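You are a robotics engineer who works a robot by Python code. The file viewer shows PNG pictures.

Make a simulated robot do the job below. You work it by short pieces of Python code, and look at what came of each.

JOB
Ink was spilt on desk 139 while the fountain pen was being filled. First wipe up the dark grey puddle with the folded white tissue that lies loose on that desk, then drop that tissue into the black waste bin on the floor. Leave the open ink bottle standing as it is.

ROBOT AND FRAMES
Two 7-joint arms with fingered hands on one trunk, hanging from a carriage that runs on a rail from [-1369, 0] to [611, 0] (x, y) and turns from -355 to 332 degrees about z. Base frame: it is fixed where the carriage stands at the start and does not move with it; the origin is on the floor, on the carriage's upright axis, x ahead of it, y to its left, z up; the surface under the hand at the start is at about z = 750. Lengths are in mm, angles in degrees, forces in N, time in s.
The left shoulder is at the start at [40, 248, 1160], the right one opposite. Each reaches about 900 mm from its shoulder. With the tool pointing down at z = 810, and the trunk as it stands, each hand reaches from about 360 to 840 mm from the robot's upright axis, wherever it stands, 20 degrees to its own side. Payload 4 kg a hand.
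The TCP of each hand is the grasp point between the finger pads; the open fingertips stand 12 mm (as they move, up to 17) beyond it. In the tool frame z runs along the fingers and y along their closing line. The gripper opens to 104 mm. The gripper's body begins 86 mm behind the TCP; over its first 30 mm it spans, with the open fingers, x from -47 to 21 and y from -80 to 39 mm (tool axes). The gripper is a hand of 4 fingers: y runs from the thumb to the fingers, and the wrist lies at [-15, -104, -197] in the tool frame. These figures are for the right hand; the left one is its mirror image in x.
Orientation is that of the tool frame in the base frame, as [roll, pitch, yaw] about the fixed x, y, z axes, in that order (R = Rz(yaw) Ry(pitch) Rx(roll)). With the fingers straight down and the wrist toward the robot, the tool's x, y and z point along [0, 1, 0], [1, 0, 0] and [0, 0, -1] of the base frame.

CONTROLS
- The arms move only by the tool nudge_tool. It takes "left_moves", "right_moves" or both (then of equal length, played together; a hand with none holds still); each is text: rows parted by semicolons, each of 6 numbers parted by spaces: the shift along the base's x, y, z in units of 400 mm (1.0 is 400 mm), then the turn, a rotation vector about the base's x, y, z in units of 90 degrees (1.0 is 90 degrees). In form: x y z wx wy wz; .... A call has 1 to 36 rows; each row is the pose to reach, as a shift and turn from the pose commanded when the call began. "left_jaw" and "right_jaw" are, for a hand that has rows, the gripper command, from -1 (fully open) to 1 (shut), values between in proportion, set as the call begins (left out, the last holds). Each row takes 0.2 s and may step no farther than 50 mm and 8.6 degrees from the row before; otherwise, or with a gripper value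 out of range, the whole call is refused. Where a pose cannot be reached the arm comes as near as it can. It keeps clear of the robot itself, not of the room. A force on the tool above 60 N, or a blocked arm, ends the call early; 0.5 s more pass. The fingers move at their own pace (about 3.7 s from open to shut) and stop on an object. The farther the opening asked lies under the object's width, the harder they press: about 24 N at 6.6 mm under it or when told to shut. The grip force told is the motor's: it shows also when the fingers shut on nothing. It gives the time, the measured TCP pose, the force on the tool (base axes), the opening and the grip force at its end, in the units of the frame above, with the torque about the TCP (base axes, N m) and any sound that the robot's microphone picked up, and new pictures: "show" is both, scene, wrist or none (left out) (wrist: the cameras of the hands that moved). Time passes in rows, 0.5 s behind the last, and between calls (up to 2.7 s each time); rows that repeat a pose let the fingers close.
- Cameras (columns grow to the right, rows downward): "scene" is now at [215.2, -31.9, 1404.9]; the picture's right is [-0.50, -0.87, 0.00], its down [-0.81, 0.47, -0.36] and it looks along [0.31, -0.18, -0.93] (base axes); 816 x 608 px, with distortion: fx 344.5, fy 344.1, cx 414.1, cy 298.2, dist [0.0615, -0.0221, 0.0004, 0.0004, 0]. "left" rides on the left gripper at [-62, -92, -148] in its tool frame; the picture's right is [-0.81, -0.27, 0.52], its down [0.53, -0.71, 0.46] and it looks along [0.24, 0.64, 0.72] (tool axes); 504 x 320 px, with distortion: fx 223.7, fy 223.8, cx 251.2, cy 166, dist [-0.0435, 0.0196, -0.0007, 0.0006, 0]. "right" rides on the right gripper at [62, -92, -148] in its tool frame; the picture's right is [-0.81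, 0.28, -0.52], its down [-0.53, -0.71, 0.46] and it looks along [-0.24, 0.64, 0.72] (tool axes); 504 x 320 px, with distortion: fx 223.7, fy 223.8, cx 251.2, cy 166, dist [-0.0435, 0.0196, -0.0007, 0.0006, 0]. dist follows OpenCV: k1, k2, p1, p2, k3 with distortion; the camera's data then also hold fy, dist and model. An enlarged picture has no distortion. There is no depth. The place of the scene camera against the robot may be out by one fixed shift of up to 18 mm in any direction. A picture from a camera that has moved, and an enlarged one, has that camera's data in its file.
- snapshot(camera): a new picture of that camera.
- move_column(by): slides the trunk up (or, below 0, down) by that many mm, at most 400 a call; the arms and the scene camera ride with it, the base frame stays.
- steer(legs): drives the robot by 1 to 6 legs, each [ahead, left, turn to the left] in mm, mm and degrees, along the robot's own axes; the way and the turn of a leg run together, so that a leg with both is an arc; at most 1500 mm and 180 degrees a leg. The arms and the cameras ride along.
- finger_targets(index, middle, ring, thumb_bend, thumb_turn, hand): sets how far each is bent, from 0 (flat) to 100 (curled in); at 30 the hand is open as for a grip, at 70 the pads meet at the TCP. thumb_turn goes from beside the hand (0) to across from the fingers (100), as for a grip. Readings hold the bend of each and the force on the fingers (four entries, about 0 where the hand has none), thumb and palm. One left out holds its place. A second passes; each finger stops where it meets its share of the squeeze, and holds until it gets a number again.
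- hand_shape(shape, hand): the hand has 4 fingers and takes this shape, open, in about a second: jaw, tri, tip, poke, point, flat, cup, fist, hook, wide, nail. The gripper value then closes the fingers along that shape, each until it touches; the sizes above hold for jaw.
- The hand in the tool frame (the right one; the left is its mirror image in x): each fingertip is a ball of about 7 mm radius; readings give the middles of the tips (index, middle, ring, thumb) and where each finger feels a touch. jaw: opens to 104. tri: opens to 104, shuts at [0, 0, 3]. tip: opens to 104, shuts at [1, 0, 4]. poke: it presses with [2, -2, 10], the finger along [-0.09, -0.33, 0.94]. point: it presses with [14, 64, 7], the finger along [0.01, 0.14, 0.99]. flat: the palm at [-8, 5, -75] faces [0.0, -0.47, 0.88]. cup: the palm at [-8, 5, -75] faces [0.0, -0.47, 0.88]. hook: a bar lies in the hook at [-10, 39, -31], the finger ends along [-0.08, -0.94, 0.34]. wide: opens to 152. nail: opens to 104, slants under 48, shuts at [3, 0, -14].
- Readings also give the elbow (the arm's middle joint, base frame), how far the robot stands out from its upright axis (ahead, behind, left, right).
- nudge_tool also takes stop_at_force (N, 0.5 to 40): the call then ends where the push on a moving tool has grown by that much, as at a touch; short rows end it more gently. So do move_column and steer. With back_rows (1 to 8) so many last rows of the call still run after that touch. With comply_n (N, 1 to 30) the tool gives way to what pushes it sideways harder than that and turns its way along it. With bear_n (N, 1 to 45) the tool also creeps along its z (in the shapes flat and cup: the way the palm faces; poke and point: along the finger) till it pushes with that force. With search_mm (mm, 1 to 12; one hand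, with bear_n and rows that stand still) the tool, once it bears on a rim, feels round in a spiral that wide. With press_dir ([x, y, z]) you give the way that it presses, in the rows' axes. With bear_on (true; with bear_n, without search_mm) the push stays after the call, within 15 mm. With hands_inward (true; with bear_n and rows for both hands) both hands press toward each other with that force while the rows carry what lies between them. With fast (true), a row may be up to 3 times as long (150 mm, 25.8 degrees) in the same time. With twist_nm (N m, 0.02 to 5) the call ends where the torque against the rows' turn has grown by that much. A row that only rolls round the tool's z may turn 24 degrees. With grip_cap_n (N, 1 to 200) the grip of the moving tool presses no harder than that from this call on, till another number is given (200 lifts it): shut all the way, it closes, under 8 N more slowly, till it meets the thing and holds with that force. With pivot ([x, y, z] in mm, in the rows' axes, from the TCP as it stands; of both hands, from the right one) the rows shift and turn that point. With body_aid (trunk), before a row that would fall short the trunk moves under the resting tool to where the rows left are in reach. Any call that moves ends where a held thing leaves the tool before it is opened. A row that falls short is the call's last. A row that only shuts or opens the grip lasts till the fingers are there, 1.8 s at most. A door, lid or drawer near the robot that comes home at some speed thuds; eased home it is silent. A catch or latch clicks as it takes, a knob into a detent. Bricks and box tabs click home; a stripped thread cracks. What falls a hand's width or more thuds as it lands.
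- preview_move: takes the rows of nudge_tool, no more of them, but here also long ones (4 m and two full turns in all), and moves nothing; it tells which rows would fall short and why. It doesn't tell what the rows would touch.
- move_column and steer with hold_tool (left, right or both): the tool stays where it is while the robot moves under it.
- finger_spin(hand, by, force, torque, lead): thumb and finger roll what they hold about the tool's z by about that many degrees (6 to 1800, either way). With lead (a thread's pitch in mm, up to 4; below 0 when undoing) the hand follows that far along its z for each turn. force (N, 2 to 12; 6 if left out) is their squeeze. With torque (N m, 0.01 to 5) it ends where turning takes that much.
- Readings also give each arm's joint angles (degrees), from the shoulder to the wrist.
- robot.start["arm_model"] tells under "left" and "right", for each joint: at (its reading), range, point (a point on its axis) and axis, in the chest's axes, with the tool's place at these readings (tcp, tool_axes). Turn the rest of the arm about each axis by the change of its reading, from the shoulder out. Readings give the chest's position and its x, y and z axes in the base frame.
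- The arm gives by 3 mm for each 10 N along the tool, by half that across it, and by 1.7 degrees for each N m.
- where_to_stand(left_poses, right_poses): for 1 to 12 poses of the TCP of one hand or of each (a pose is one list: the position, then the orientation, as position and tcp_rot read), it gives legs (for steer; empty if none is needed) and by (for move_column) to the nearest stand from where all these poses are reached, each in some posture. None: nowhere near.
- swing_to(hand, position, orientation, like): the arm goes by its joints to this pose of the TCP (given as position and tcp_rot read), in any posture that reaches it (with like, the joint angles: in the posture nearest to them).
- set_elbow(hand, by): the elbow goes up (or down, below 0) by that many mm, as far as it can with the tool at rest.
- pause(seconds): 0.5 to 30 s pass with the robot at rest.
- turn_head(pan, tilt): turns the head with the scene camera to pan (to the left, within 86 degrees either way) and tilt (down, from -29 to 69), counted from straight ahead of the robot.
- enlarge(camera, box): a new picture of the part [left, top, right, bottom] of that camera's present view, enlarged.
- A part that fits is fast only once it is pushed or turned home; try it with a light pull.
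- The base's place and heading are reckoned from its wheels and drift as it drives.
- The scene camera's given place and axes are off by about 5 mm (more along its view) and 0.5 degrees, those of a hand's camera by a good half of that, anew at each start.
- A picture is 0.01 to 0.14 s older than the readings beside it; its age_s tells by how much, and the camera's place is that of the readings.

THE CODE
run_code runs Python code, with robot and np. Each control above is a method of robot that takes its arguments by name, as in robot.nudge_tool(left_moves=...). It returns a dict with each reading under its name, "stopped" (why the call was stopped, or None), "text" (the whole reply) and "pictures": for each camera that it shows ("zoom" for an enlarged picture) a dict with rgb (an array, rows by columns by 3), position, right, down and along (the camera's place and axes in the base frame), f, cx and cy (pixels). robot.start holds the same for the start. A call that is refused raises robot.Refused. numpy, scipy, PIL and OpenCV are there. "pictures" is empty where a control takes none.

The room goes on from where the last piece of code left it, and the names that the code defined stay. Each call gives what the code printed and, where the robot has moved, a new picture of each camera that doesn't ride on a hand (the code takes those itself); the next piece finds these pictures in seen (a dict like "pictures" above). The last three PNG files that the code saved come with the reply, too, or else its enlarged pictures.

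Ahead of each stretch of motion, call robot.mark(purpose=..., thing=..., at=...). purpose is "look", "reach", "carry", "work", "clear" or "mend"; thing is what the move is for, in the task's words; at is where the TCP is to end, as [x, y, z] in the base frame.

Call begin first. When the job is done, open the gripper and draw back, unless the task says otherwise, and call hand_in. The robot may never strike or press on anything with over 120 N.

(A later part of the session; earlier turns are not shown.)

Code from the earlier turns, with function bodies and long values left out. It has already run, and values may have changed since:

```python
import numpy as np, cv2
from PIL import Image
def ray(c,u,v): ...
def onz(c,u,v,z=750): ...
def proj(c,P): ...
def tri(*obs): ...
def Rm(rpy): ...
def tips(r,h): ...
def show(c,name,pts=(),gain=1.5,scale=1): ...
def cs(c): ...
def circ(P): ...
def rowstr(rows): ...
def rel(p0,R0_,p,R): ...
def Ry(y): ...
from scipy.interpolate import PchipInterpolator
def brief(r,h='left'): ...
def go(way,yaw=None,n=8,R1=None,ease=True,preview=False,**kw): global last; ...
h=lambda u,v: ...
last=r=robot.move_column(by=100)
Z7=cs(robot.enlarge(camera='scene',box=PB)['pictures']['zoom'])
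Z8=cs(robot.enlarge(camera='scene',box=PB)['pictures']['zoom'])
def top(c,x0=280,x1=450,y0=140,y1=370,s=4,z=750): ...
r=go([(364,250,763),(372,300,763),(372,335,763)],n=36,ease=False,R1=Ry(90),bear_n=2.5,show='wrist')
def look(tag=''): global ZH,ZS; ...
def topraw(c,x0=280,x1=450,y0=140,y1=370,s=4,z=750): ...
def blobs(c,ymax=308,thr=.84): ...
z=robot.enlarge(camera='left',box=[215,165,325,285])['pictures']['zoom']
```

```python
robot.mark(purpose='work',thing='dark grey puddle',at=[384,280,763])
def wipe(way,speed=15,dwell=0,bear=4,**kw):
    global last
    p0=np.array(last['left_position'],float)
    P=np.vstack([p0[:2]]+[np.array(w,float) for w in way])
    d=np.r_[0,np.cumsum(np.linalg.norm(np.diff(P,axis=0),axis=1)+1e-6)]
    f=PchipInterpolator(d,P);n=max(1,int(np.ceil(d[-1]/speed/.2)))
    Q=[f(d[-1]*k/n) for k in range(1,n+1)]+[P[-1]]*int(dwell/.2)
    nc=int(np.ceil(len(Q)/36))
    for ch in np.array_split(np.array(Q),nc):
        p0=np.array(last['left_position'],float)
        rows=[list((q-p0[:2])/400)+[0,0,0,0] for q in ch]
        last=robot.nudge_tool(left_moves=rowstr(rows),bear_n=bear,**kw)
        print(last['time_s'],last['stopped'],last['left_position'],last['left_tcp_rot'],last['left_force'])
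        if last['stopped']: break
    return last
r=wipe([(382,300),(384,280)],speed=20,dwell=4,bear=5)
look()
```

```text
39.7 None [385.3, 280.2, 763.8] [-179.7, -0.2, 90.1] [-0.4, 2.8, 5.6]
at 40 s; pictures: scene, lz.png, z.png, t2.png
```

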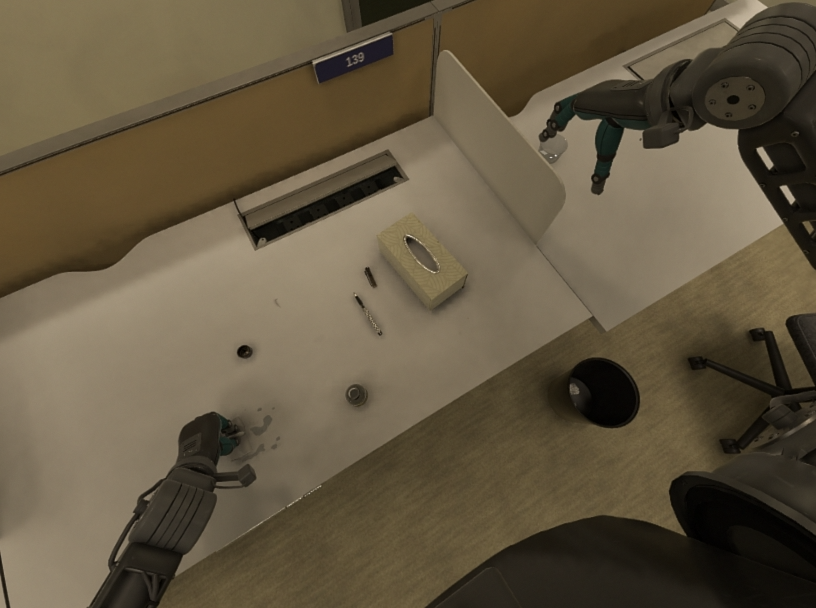

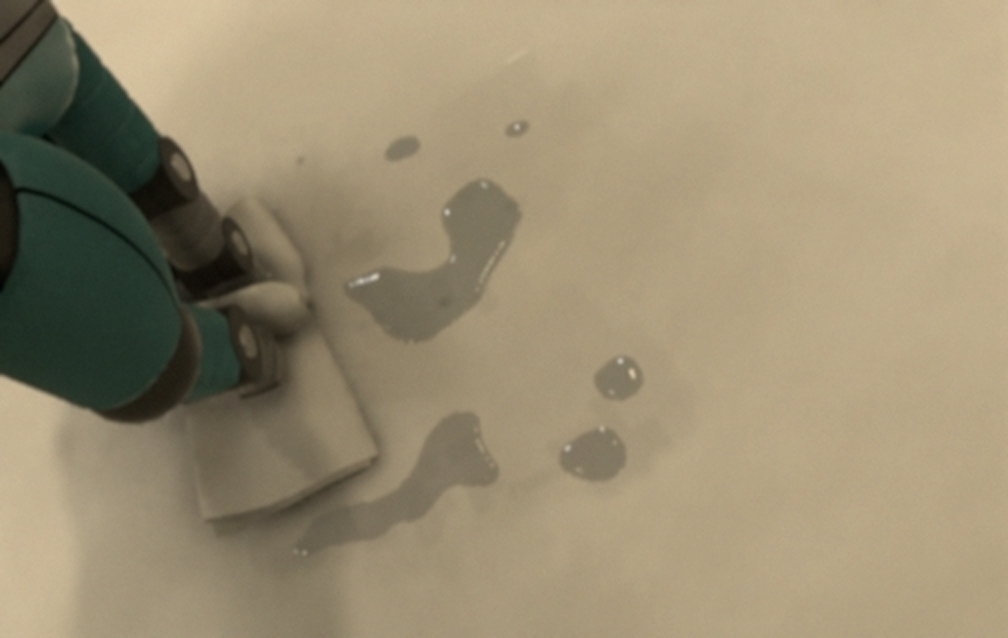

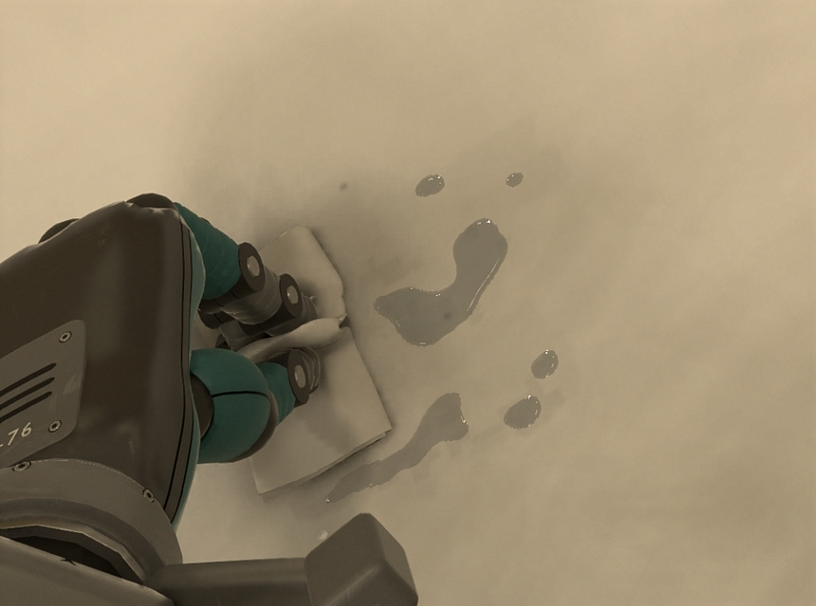

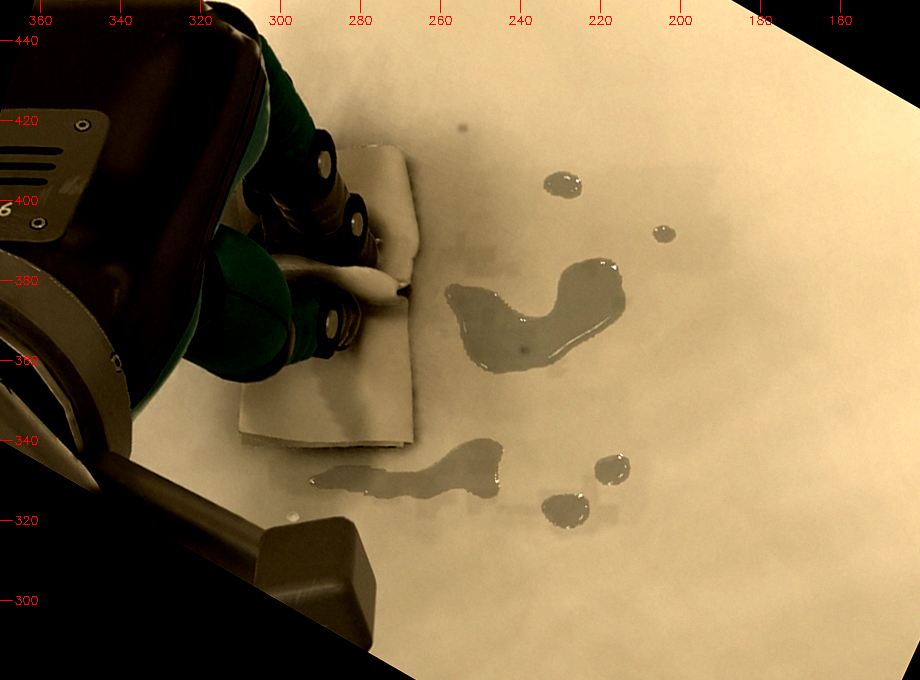

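```python
robot.mark(purpose='work',thing='dark grey puddle',at=[345,338,763])
r=wipe([(384,230)],speed=14,dwell=3,bear=5)
r=wipe([(388,202),(362,200),(342,215),(340,255),(342,290),(345,338)],speed=14,bear=5)
look();blobs(ZS)
```

```text
46.5 None [384.2, 230.8, 763.7] [-179.7, -0.2, 90.1] [-1.0, 1.3, 6.9]
51.9 None [348.6, 203.4, 763.0] [-179.7, 0.1, 90.0] [1.5, -1.7, 5.4]
57.1 None [338.7, 271.2, 764.1] [-179.5, 0.1, 90.0] [0.0, -1.8, 4.5]
62.3 None [346.1, 338.4, 763.0] [-179.5, 0.1, 90.0] [-0.1, -2.2, 4.1]
86 mm2 at 397.0 275.0 [93. 85. 70.]
5 mm2 at 384.0 280.0 [96. 87. 71.]
34 mm2 at 368.0 209.0 [102.  92.  76.]
37 mm2 at 353.0 236.0 [90. 83. 68.]
8 mm2 at 302.0 303.0 [5. 4. 3.]
at 62 s; pictures: scene, lz.png, z.png, t2.png
```

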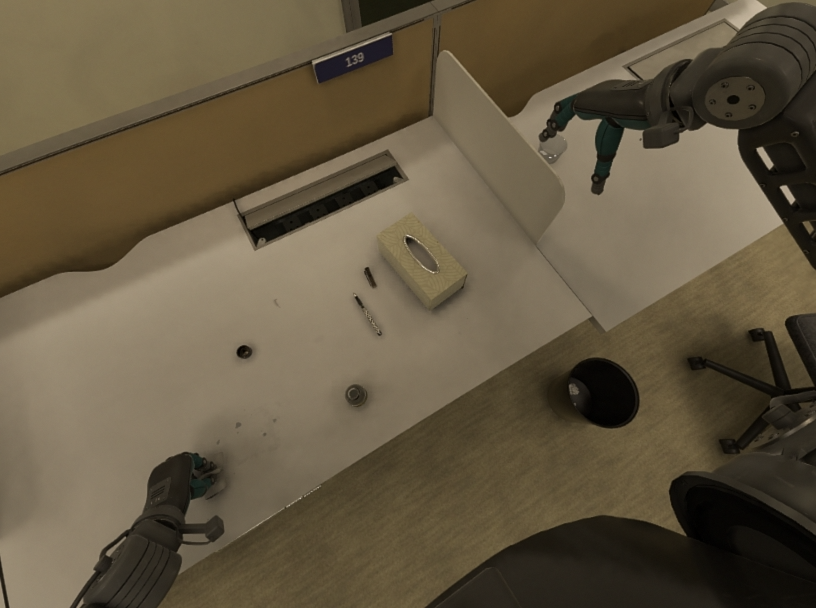

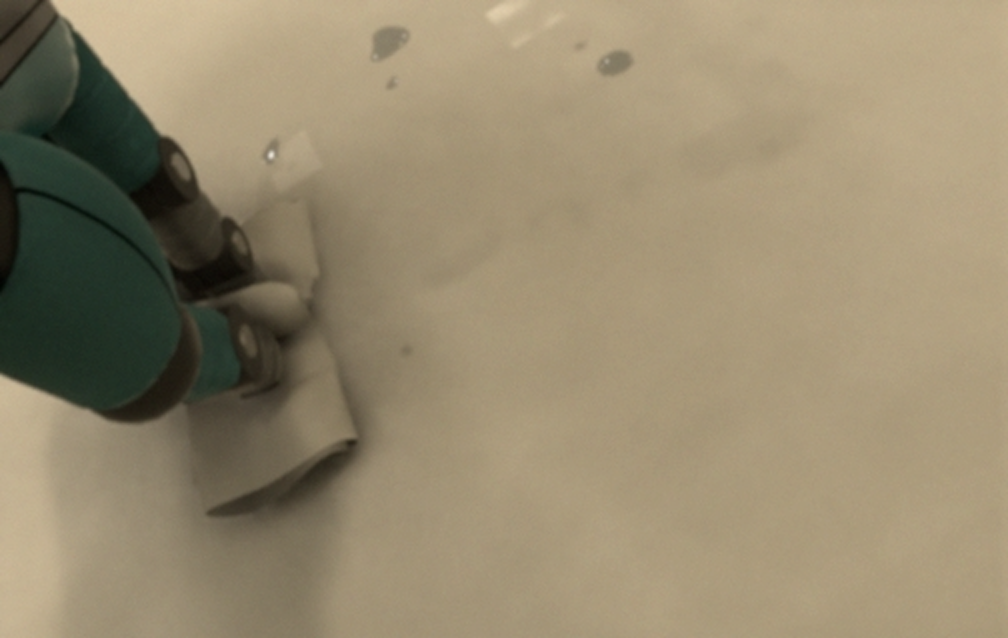

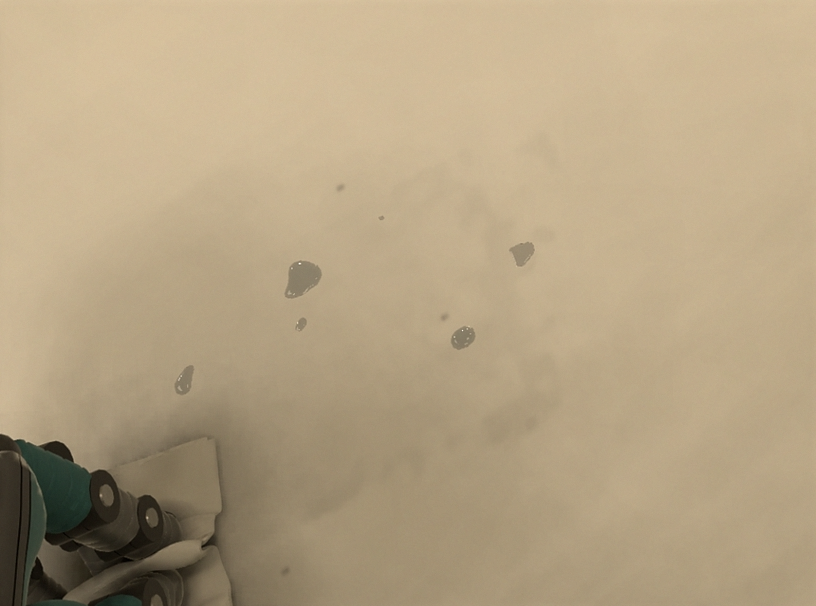

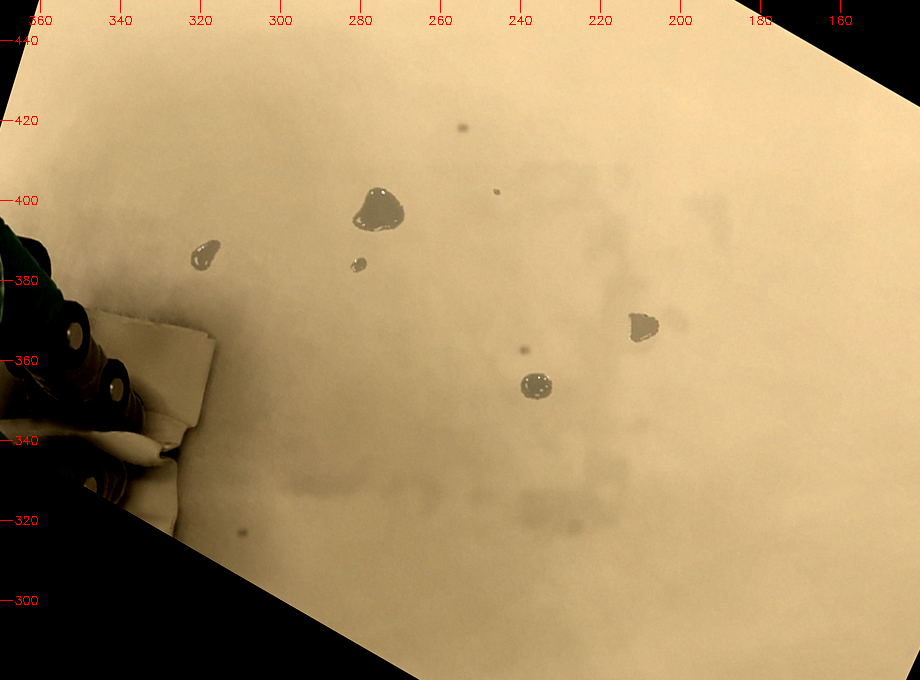

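```python
robot.mark(purpose='work',thing='dark grey puddle',at=[400,345,763])
r=wipe([(356,285),(367,236),(382,206),(408,232),(413,273),(403,316),(400,345)],speed=15,bear=5)
look();blobs(ZS)
```

```text
69.3 None [365.0, 243.8, 763.1] [-179.5, -0.2, 90.2] [-0.9, 1.6, 4.2]
76.1 None [409.6, 248.1, 763.6] [-179.5, 0.2, 90.1] [-0.6, -2.1, 4.2]
83.0 None [401.2, 343.0, 762.9] [-179.5, 0.1, 90.1] [-0.6, -1.7, 5.5]
9 mm2 at 302.0 303.0 [7. 6. 5.]
at 83 s; pictures: scene, lz.png, z.png, t2.png
```

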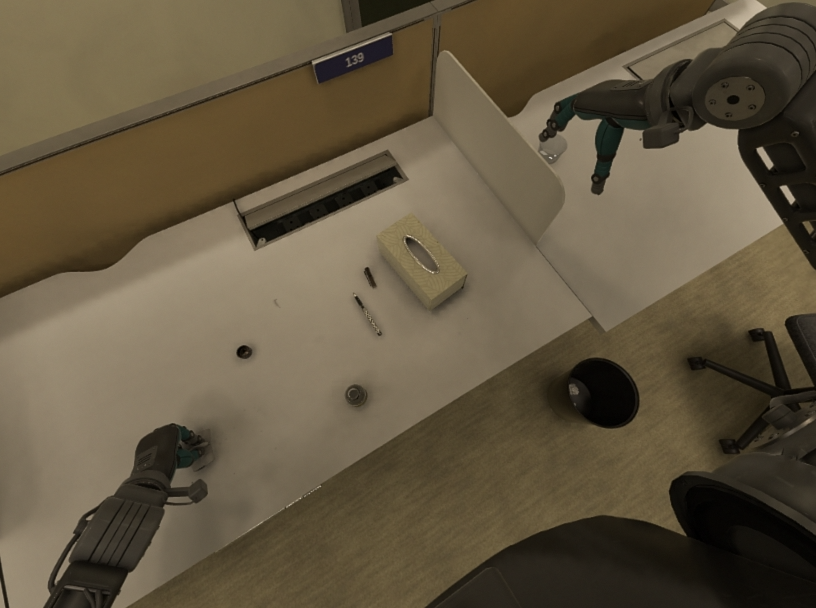

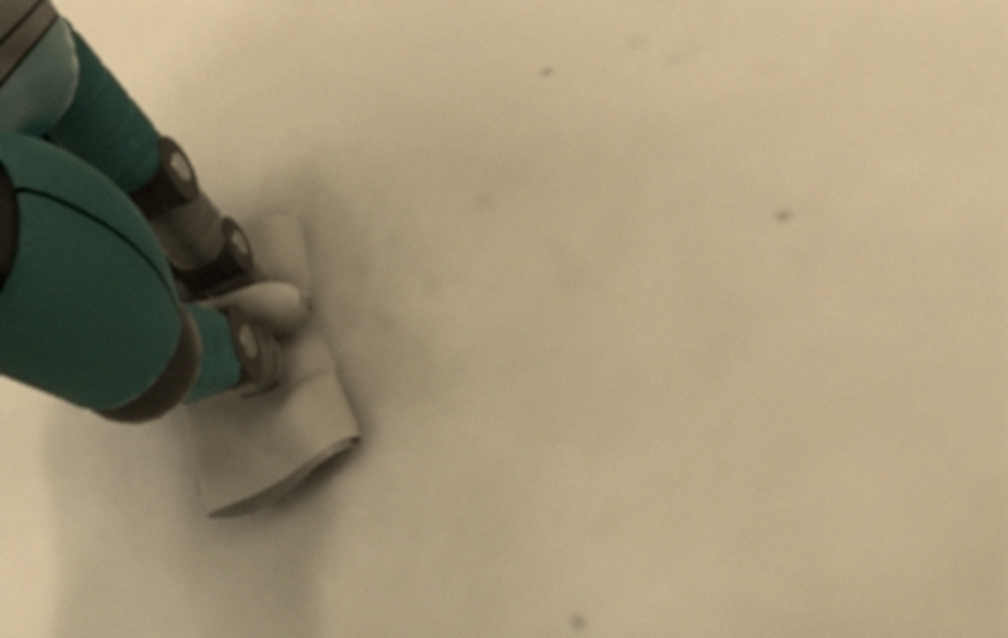

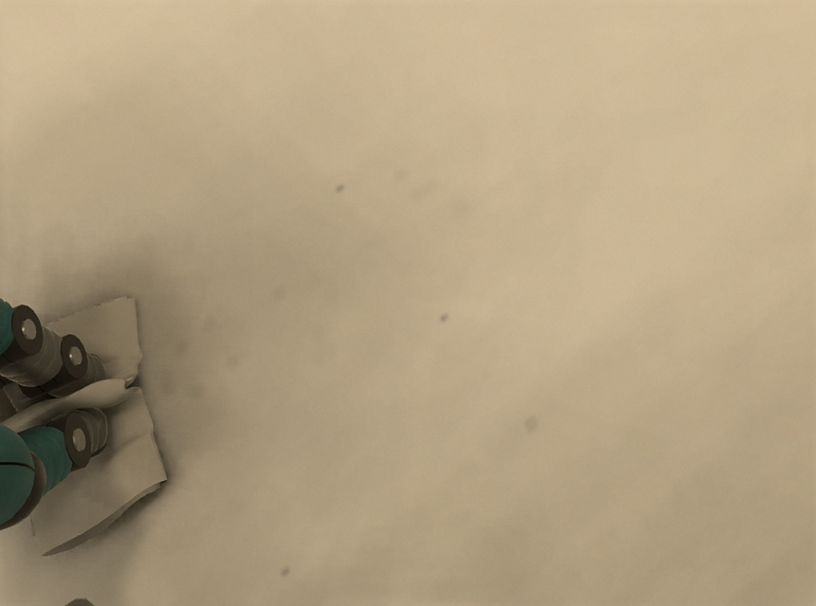

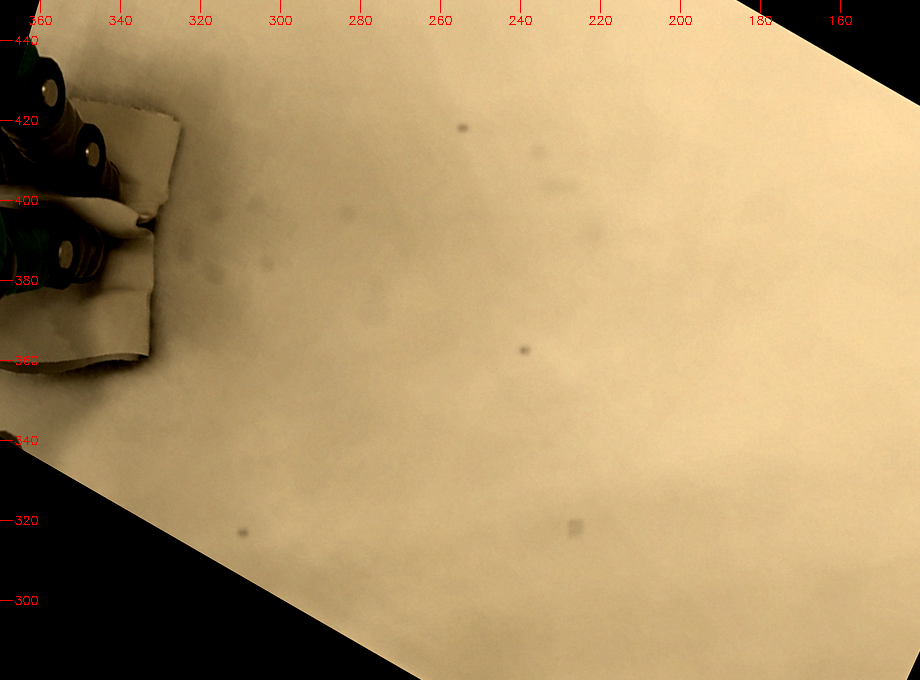

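```python
Sc=cs(robot.snapshot(camera='scene')['pictures']['scene'])
u,v=proj(Sc,(330,230,750))
z=cs(robot.enlarge(camera='scene',box=[int(u-32),int(v-24),int(u+32),int(v+24)])['pictures']['zoom']);show(z,'z.png',(),1.8)
Image.fromarray(top(Z7)).save('t1.png')
for P in [[-2,-655,380,180,0,0],[-2,-655,380,180,0,-20],[-2,-655,420,180,0,-20],[-2,-655,340,180,0,-20]]:
    print('L',P,robot.where_to_stand(left_poses=[P])['text'].replace('\n',' '))
print(last['stands out'],last['trunk travel left (down, up)'],last['right_position'],last['right_elbow'])
```

```text
L [-2, -655, 380, 180, 0, 0] legs: [[-150.0, 0.0, 0.0], [0.0, 0.0, -90.0]] by: -300.0
L [-2, -655, 380, 180, 0, -20] legs: None by: None
L [-2, -655, 420, 180, 0, -20] legs: [[-150.0, 0.0, 0.0], [0.0, 0.0, -90.0]] by: -300.0
L [-2, -655, 340, 180, 0, -20] legs: None by: None
[502.0, 94.0, 618.0, 620.0] [-382.0, 381.0] [425.4, -424.7, 1082.6] [25.2, -542.7, 1120.6]
at 83 s; pictures: scene, z.png, t1.png
```

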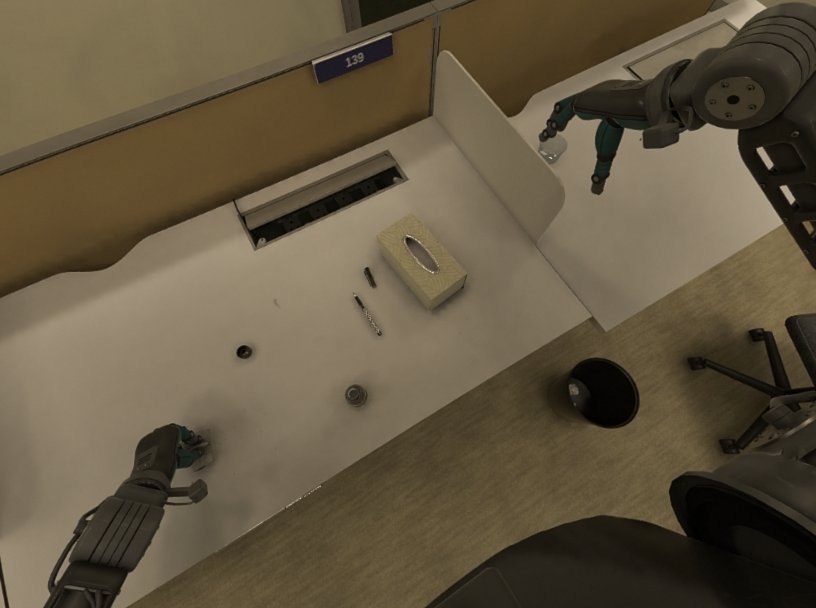

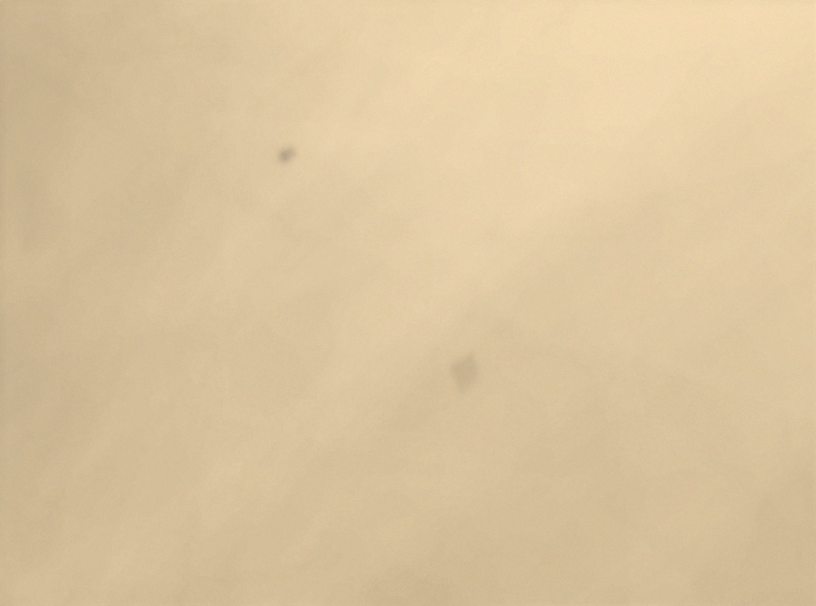

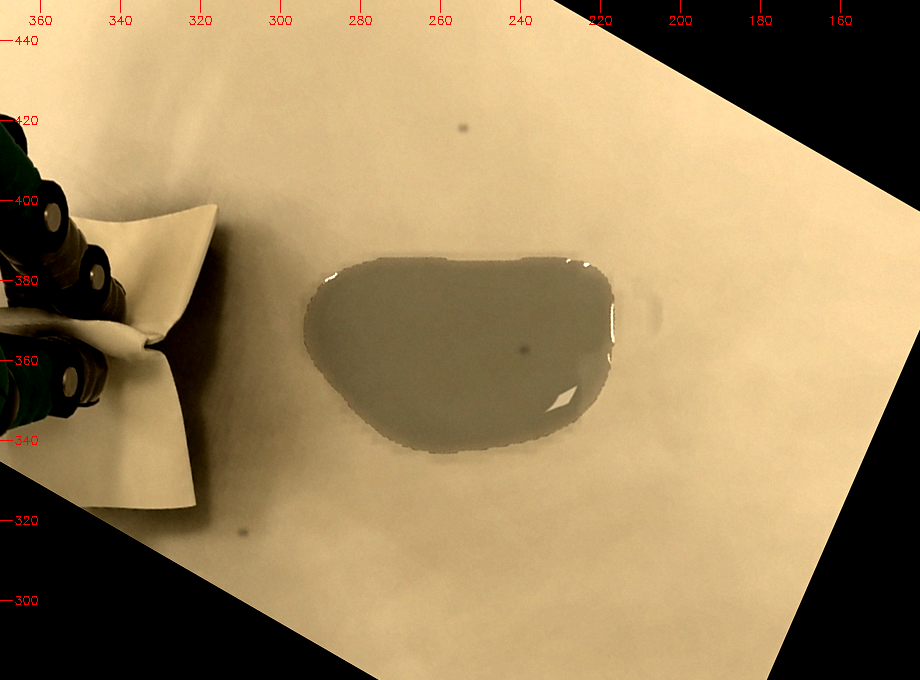

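```python
robot.mark(purpose='carry',thing='folded white tissue',at=[440,345,920])
r=go([(402,344,800),(440,345,920)],yaw=90,n=9);brief(r)
ZS=cs(robot.enlarge(camera='scene',box=[160,380,310,495])['pictures']['zoom']);show(ZS,'z.png')
z=robot.enlarge(camera='left',box=[190,150,440,320])['pictures']['zoom'];show(z,'lz.png',(),1.6,2)
robot.mark(purpose='look',thing='way to the black waste bin',at=[440,345,920])
last=r=robot.turn_head(pan=-86,tilt=42);SB=r['pictures']['scene'];print({k:v for k,v in SB.items() if k!='rgb'})
```

```text
stopped: None
  time_s 85.1
  left_position [437.1, 348.2, 920.0]
  left_tcp_rot [179.9, -0.1, 90.1]
  left_force [0.9, 0.4, -0.4]
  left_moment [0.03, -0.01, 0.0]
  left_grip_width 0.0
  left_finger_force 24.0
  left_shape jaw
  left_bend [70.0, 71.0, 72.0, 70.0, 100.0]
  left_finger forces [0.0, 0.0, 0.0, 0.0, 0.1, 0.1]
  left_fingertips [[-6.2, 2.2, 4.2], [6.9, 1.7, 5.1], [27.0, 0.0, 1.1], [0.7, -12.4, 3.3]]
  left_joint angles [-9.2, 83.0, -14.4, 129.5, 37.9, -52.0, 56.4]
  left_elbow [63.5, 571.0, 1209.2]
  robot x, y, heading [-0.4, -1.1, -0.3]
  chest position [0.2, -1.1, 1259.6]
{'position': array([ 166.8,  -99.3, 1543.4]), 'right': array([-1. , -0.1,  0. ]), 'down': array([-0. ,  0.7, -0.7]), 'along': array([ 0.1, -0.7, -0.7]), 'f': 344.5, 'cx': 414.1, 'cy': 298.2, 'fy': 344.1, 'dist': array([ 0.1, -0. ,  0. ,  0. ,  0. ]), 'model': 'radial', 'age_s': 0.032}
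at 87 s; pictures: scene, z.png, lz.png
```

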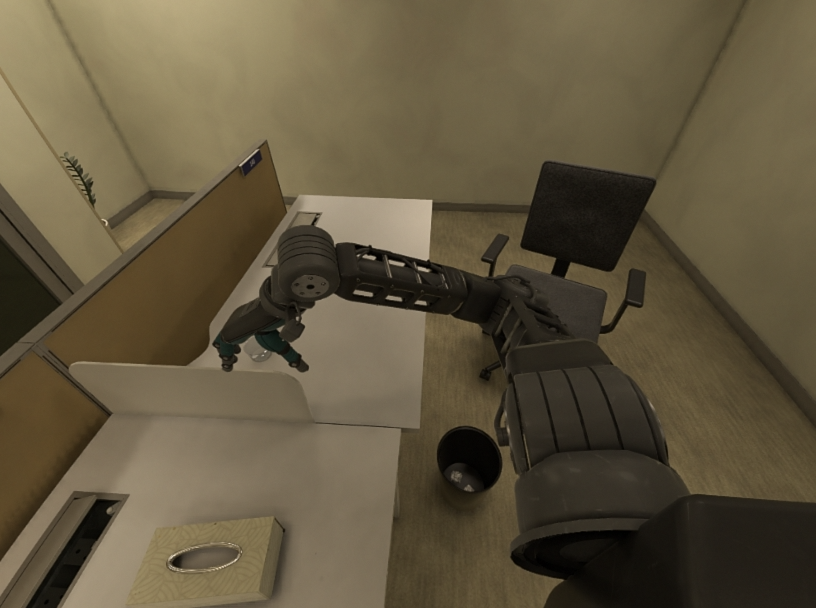

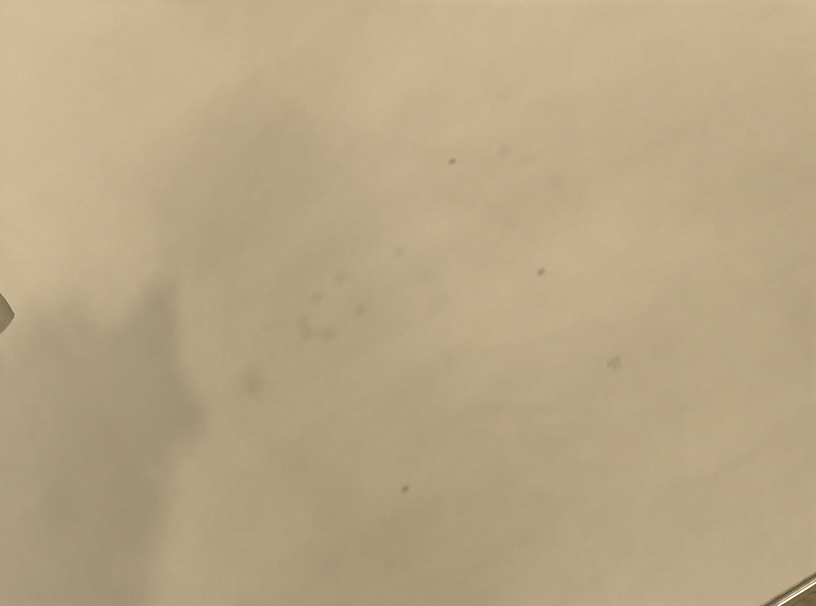

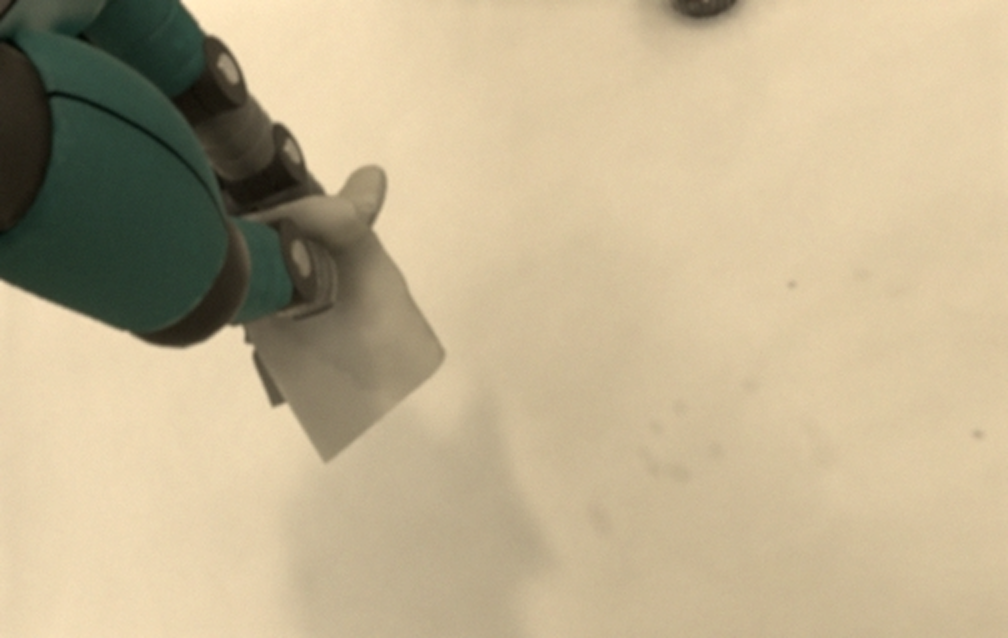

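```python
SBc=cs(SB)
print('wall',onz(SBc,645,220,0),onz(SBc,815,425,0))
print('armrests',onz(SBc,487,260,680),onz(SBc,633,305,680),'seat',onz(SBc,598,345,480),'back',onz(SBc,545,163,1000))
ZBin=cs(robot.enlarge(camera='scene',box=[405,415,535,515])['pictures']['zoom']);show(ZBin,'z.png',[(-2+118*np.cos(a),-655+118*np.sin(a),262) for a in np.arange(0,6.28,.5)],2)
print('desk edge',onz(SBc,420,428),onz(SBc,432,200),onz(SBc,400,430),onz(SBc,385,600))
```

```text
wall [-1649.9 -2945.2     0. ] [-1628.7 -1055.7     0. ]
armrests [  -71.2 -1309.1   680. ] [ -564.8 -1063.9   680. ] seat [ -506.8 -1041.9   480. ] back [ -276.3 -1546.3  1000. ]
desk edge [ 169.1 -503.1  750. ] [  177.1 -1705.3   750. ] [ 216.7 -494.8  750. ] [ 212.  -193.8  750. ]
at 87 s; pictures: z.png
```

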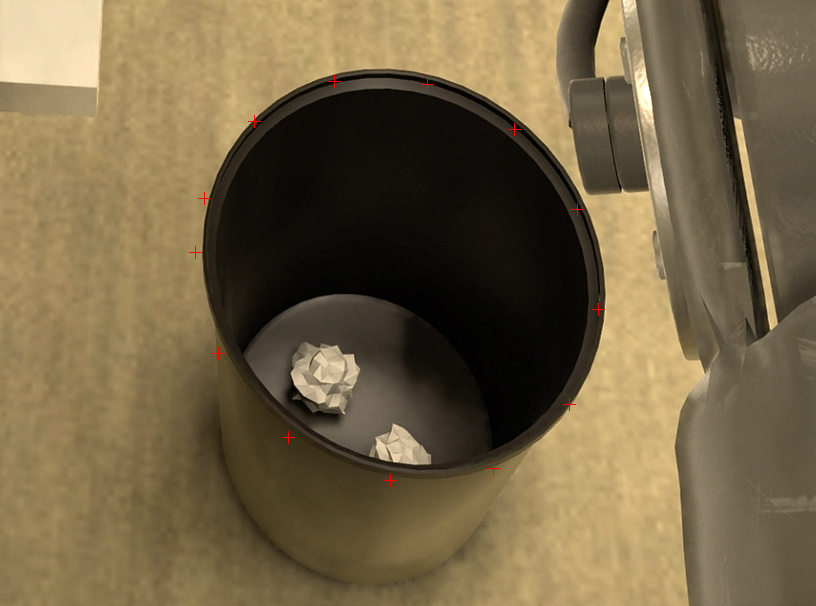

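```python
robot.mark(purpose='carry',thing='used tissue to the black waste bin',at=[-5,-658,370])
last=r=robot.steer(legs=[[-280,0,0],[0,0,-105]]);brief(r);print(r['right_position'],r['right_elbow'])
L6=robot.snapshot(camera='left')['pictures']['left'];rimP=[(-5+118*np.cos(a),-658+118*np.sin(a),262) for a in np.arange(0,6.28,.5)]
show(L6,'l.png',rimP,1.6,2)
```

```text
stopped: None
  time_s 93.0
  left_position [-36.6, -504.4, 918.3]
  left_tcp_rot [180.0, -0.2, -12.8]
  left_force [-0.5, 0.2, -0.6]
  left_moment [-0.01, 0.01, 0.0]
  left_grip_width 0.0
  left_finger_force 24.3
  left_shape jaw
  left_bend [70.0, 71.0, 72.0, 70.0, 100.0]
  left_finger forces [0.0, 0.1, 0.0, 0.1, 0.0, 0.0]
  left_fingertips [[-6.2, 2.2, 4.2], [6.9, 1.7, 5.1], [27.0, 0.0, 1.1], [-0.4, -11.4, 3.9]]
  left_joint angles [-9.2, 82.9, -14.4, 129.5, 37.9, -52.0, 56.4]
  left_elbow [265.7, -188.7, 1206.2]
  robot x, y, heading [-279.0, -1.5, -102.9]
  chest position [-277.4, 0.2, 1259.9]
[-785.3, -318.9, 1081.5] [-811.9, 99.2, 1118.4]
at 93 s; pictures: scene, l.png
```

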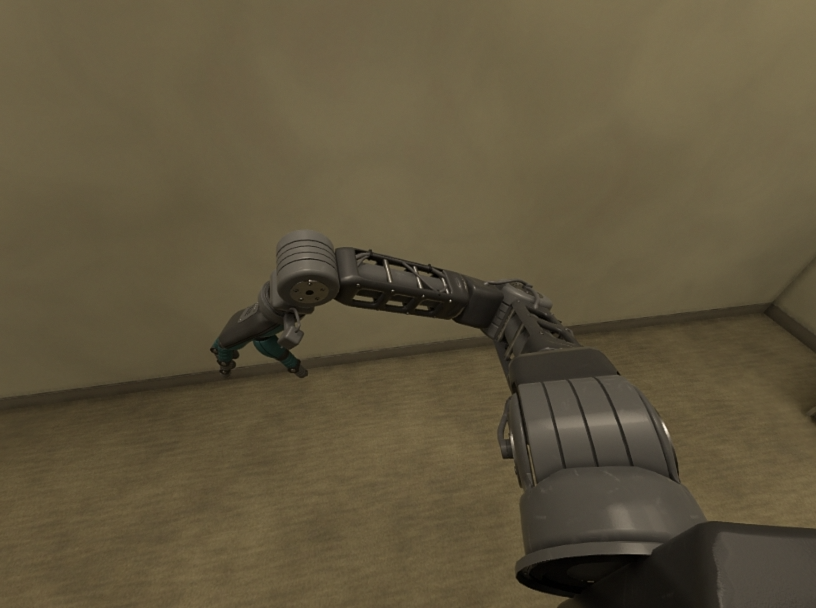

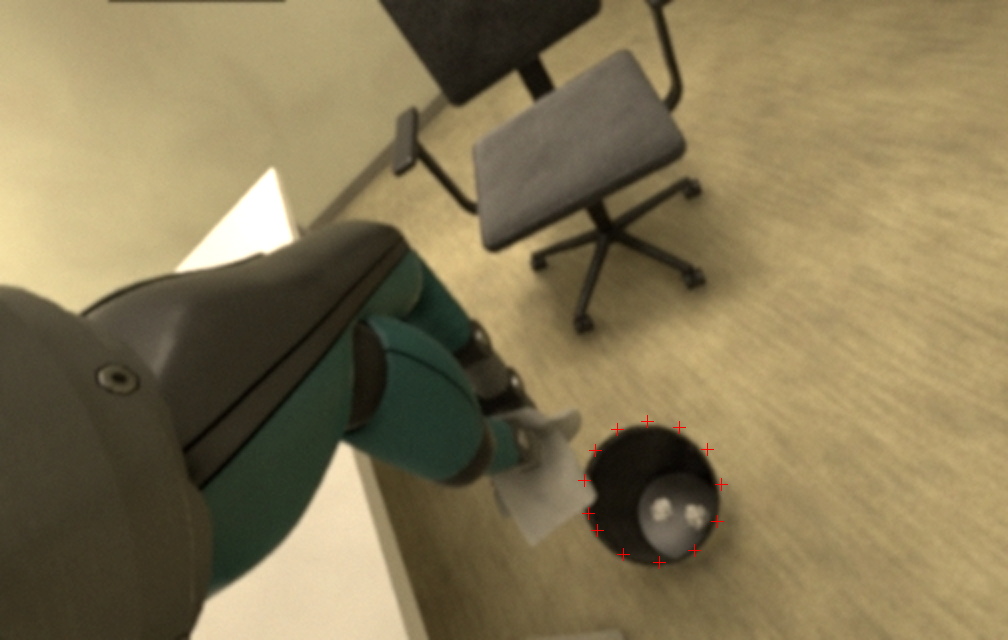

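```python
go([(-8,-655,622)],yaw=-5,n=11,preview=True)
robot.mark(purpose='carry',thing='used tissue to the black waste bin',at=[-8,-655,330])
r=go([(-8,-655,622)],yaw=-5,n=11,show='wrist');brief(r)
L7=r['pictures']['left'];show(L7,'l.png',rimP,1.6,2)
last=r=robot.turn_head(pan=35,tilt=66)
```

```text
every row is in reach
left fingertips at the last pose, as now bent (base frame): [[-14.0, -656.0, 619.0], [-1.0, -657.0, 618.0], [19.0, -657.0, 622.0], [-8.0, -643.0, 619.0]]
stopped: None
  time_s 96.1
  left_position [-6.1, -653.6, 623.7]
  left_tcp_rot [179.8, 0.1, -5.0]
  left_force [-0.4, -0.7, -0.7]
  left_moment [0.0, 0.02, 0.04]
  left_grip_width 0.0
  left_finger_force 23.7
  left_shape jaw
  left_bend [70.0, 71.0, 72.0, 70.0, 100.0]
  left_finger forces [0.1, 0.1, 0.0, 0.0, 0.1, 0.0]
  left_fingertips [[-6.2, 2.2, 4.2], [6.9, 1.7, 5.1], [27.0, 0.0, 1.1], [-0.4, -11.4, 3.9]]
  left_joint angles [22.4, 32.9, -36.9, 51.8, 29.3, -25.7, 24.5]
  left_elbow [84.8, -258.1, 1007.6]
  robot x, y, heading [-279.0, -1.5, -102.9]
  chest position [-277.4, 0.2, 1259.9]
at 99 s; pictures: scene, l.png
```

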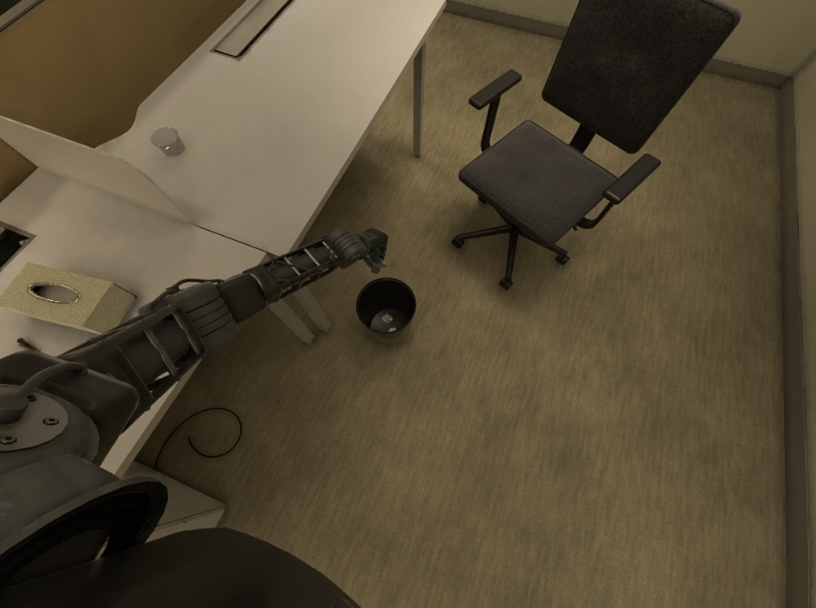

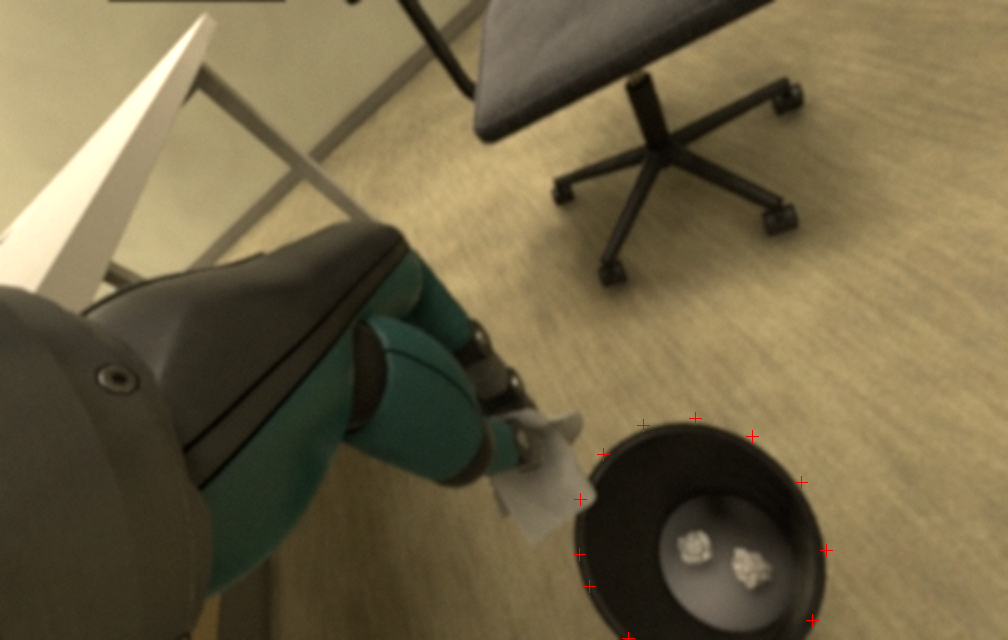

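```python
S9=last['pictures']['scene']
cab=onz(S9,185,280,1030);e1=onz(S9,120,478);e2=onz(S9,200,362)
print(cab,onz(S9,185,280,990),e1,e2,onz(S9,295,245))
if onz(S9,185,280,990)[0]<min(e1[0],e2[0])-20:
    last=r=robot.move_column(by=-290);brief(r)
    L8=robot.snapshot(camera='left')['pictures']['left'];show(L8,'l.png',rimP,1.8,2)
    S10=robot.snapshot(camera='scene')['pictures']['scene'];u,v=proj(S10,(-5,-655,262))
    BB=[int(u-80),int(v-60),int(u+80),int(v+60)]
    show(robot.enlarge(camera='scene',box=BB)['pictures']['zoom'],'z.png',(),2)
```

```text
[ 127.2 -313.8 1030. ] [ 161.9 -321.8  990. ] [216.6  23.3 750. ] [ 215.5 -215.3  750. ] [ 178.5 -556.   750. ]
stopped: None
  time_s 102.9
  left_position [-6.1, -653.8, 334.3]
  left_tcp_rot [179.7, 0.0, -4.9]
  left_force [-0.2, 0.2, 0.0]
  left_moment [0.0, -0.01, 0.05]
  left_grip_width 0.0
  left_finger_force 24.1
  left_shape jaw
  left_bend [70.0, 71.0, 72.0, 70.0, 100.0]
  left_finger forces [0.0, 0.0, 0.0, 0.0, 0.1, 0.0]
  left_fingertips [[-6.2, 2.2, 4.2], [6.9, 1.7, 5.1], [27.0, 0.0, 1.1], [-0.4, -11.4, 3.9]]
  left_joint angles [22.8, 33.5, -38.3, 51.8, 29.4, -25.5, 25.9]
  left_elbow [88.0, -257.9, 719.9]
  robot x, y, heading [-279.0, -1.5, -102.9]
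  chest position [-276.5, -0.3, 969.5]
at 103 s; pictures: scene, l.png, z.png
```

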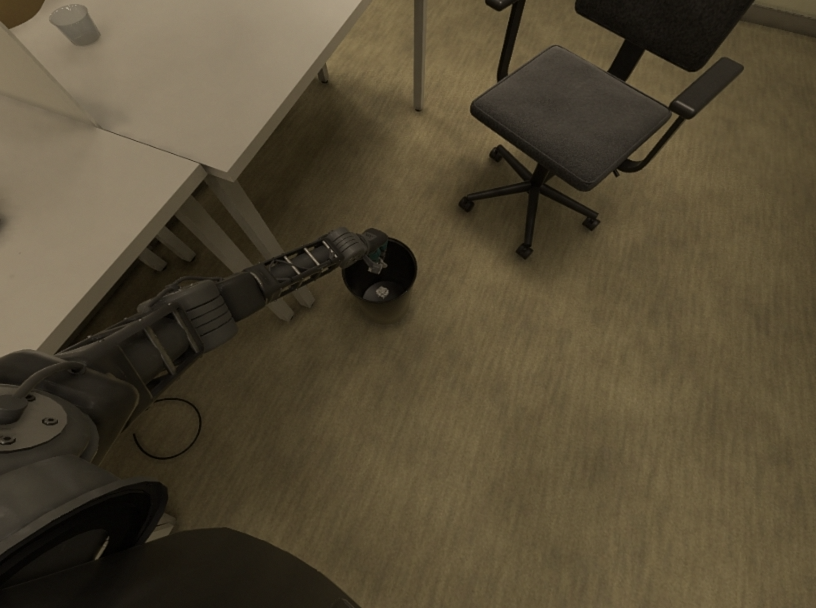

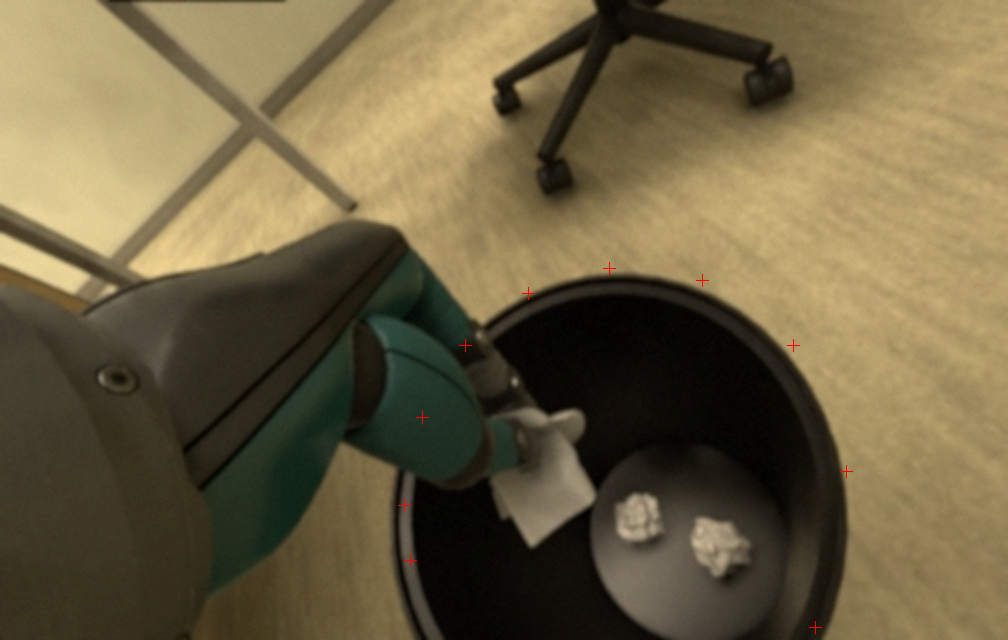

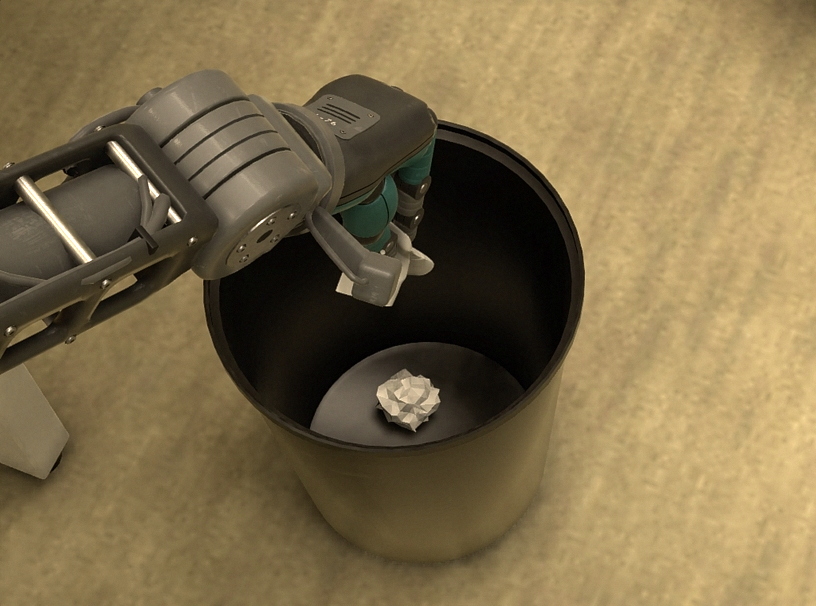

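```python
robot.mark(purpose='clear',thing='used tissue into the black waste bin',at=[-6,-654,334])
last=r=robot.nudge_tool(left_moves=rowstr([[0]*6]*2),left_jaw=-1,show='wrist');brief(r)
show(robot.snapshot(camera='left')['pictures']['left'],'l.png',(),1.8,2)
show(robot.enlarge(camera='scene',box=BB)['pictures']['zoom'],'z.png',(),2)
```

```text
stopped: None
  time_s 104.2
  left_position [-6.2, -653.5, 333.8]
  left_tcp_rot [179.7, 0.0, -5.0]
  left_force [0.7, -0.5, 0.8]
  left_mean force [0.03, -0.08, -0.02]
  left_moment [-0.01, 0.02, -0.01]
  left_grip_width 95.4
  left_finger_force 0.1
  left_shape jaw
  left_bend [30.0, 30.0, 30.0, 35.0, 97.0]
  left_finger forces [0.1, 0.1, 0.0, 0.0, 0.0, 0.0]
  left_fingertips [[-6.2, 57.8, 2.9], [11.4, 58.9, 4.4], [26.9, 60.1, -0.2], [-0.3, -60.1, 0.2]]
  left_joint angles [22.9, 33.4, -38.4, 51.7, 29.4, -25.4, 25.8]
  left_elbow [87.3, -257.4, 717.2]
  right_mean force [-0.04, -0.26, 0.31]
  robot x, y, heading [-279.0, -1.5, -102.9]
  chest position [-276.4, -0.2, 969.5]
at 105 s; pictures: scene, l.png, z.png
```

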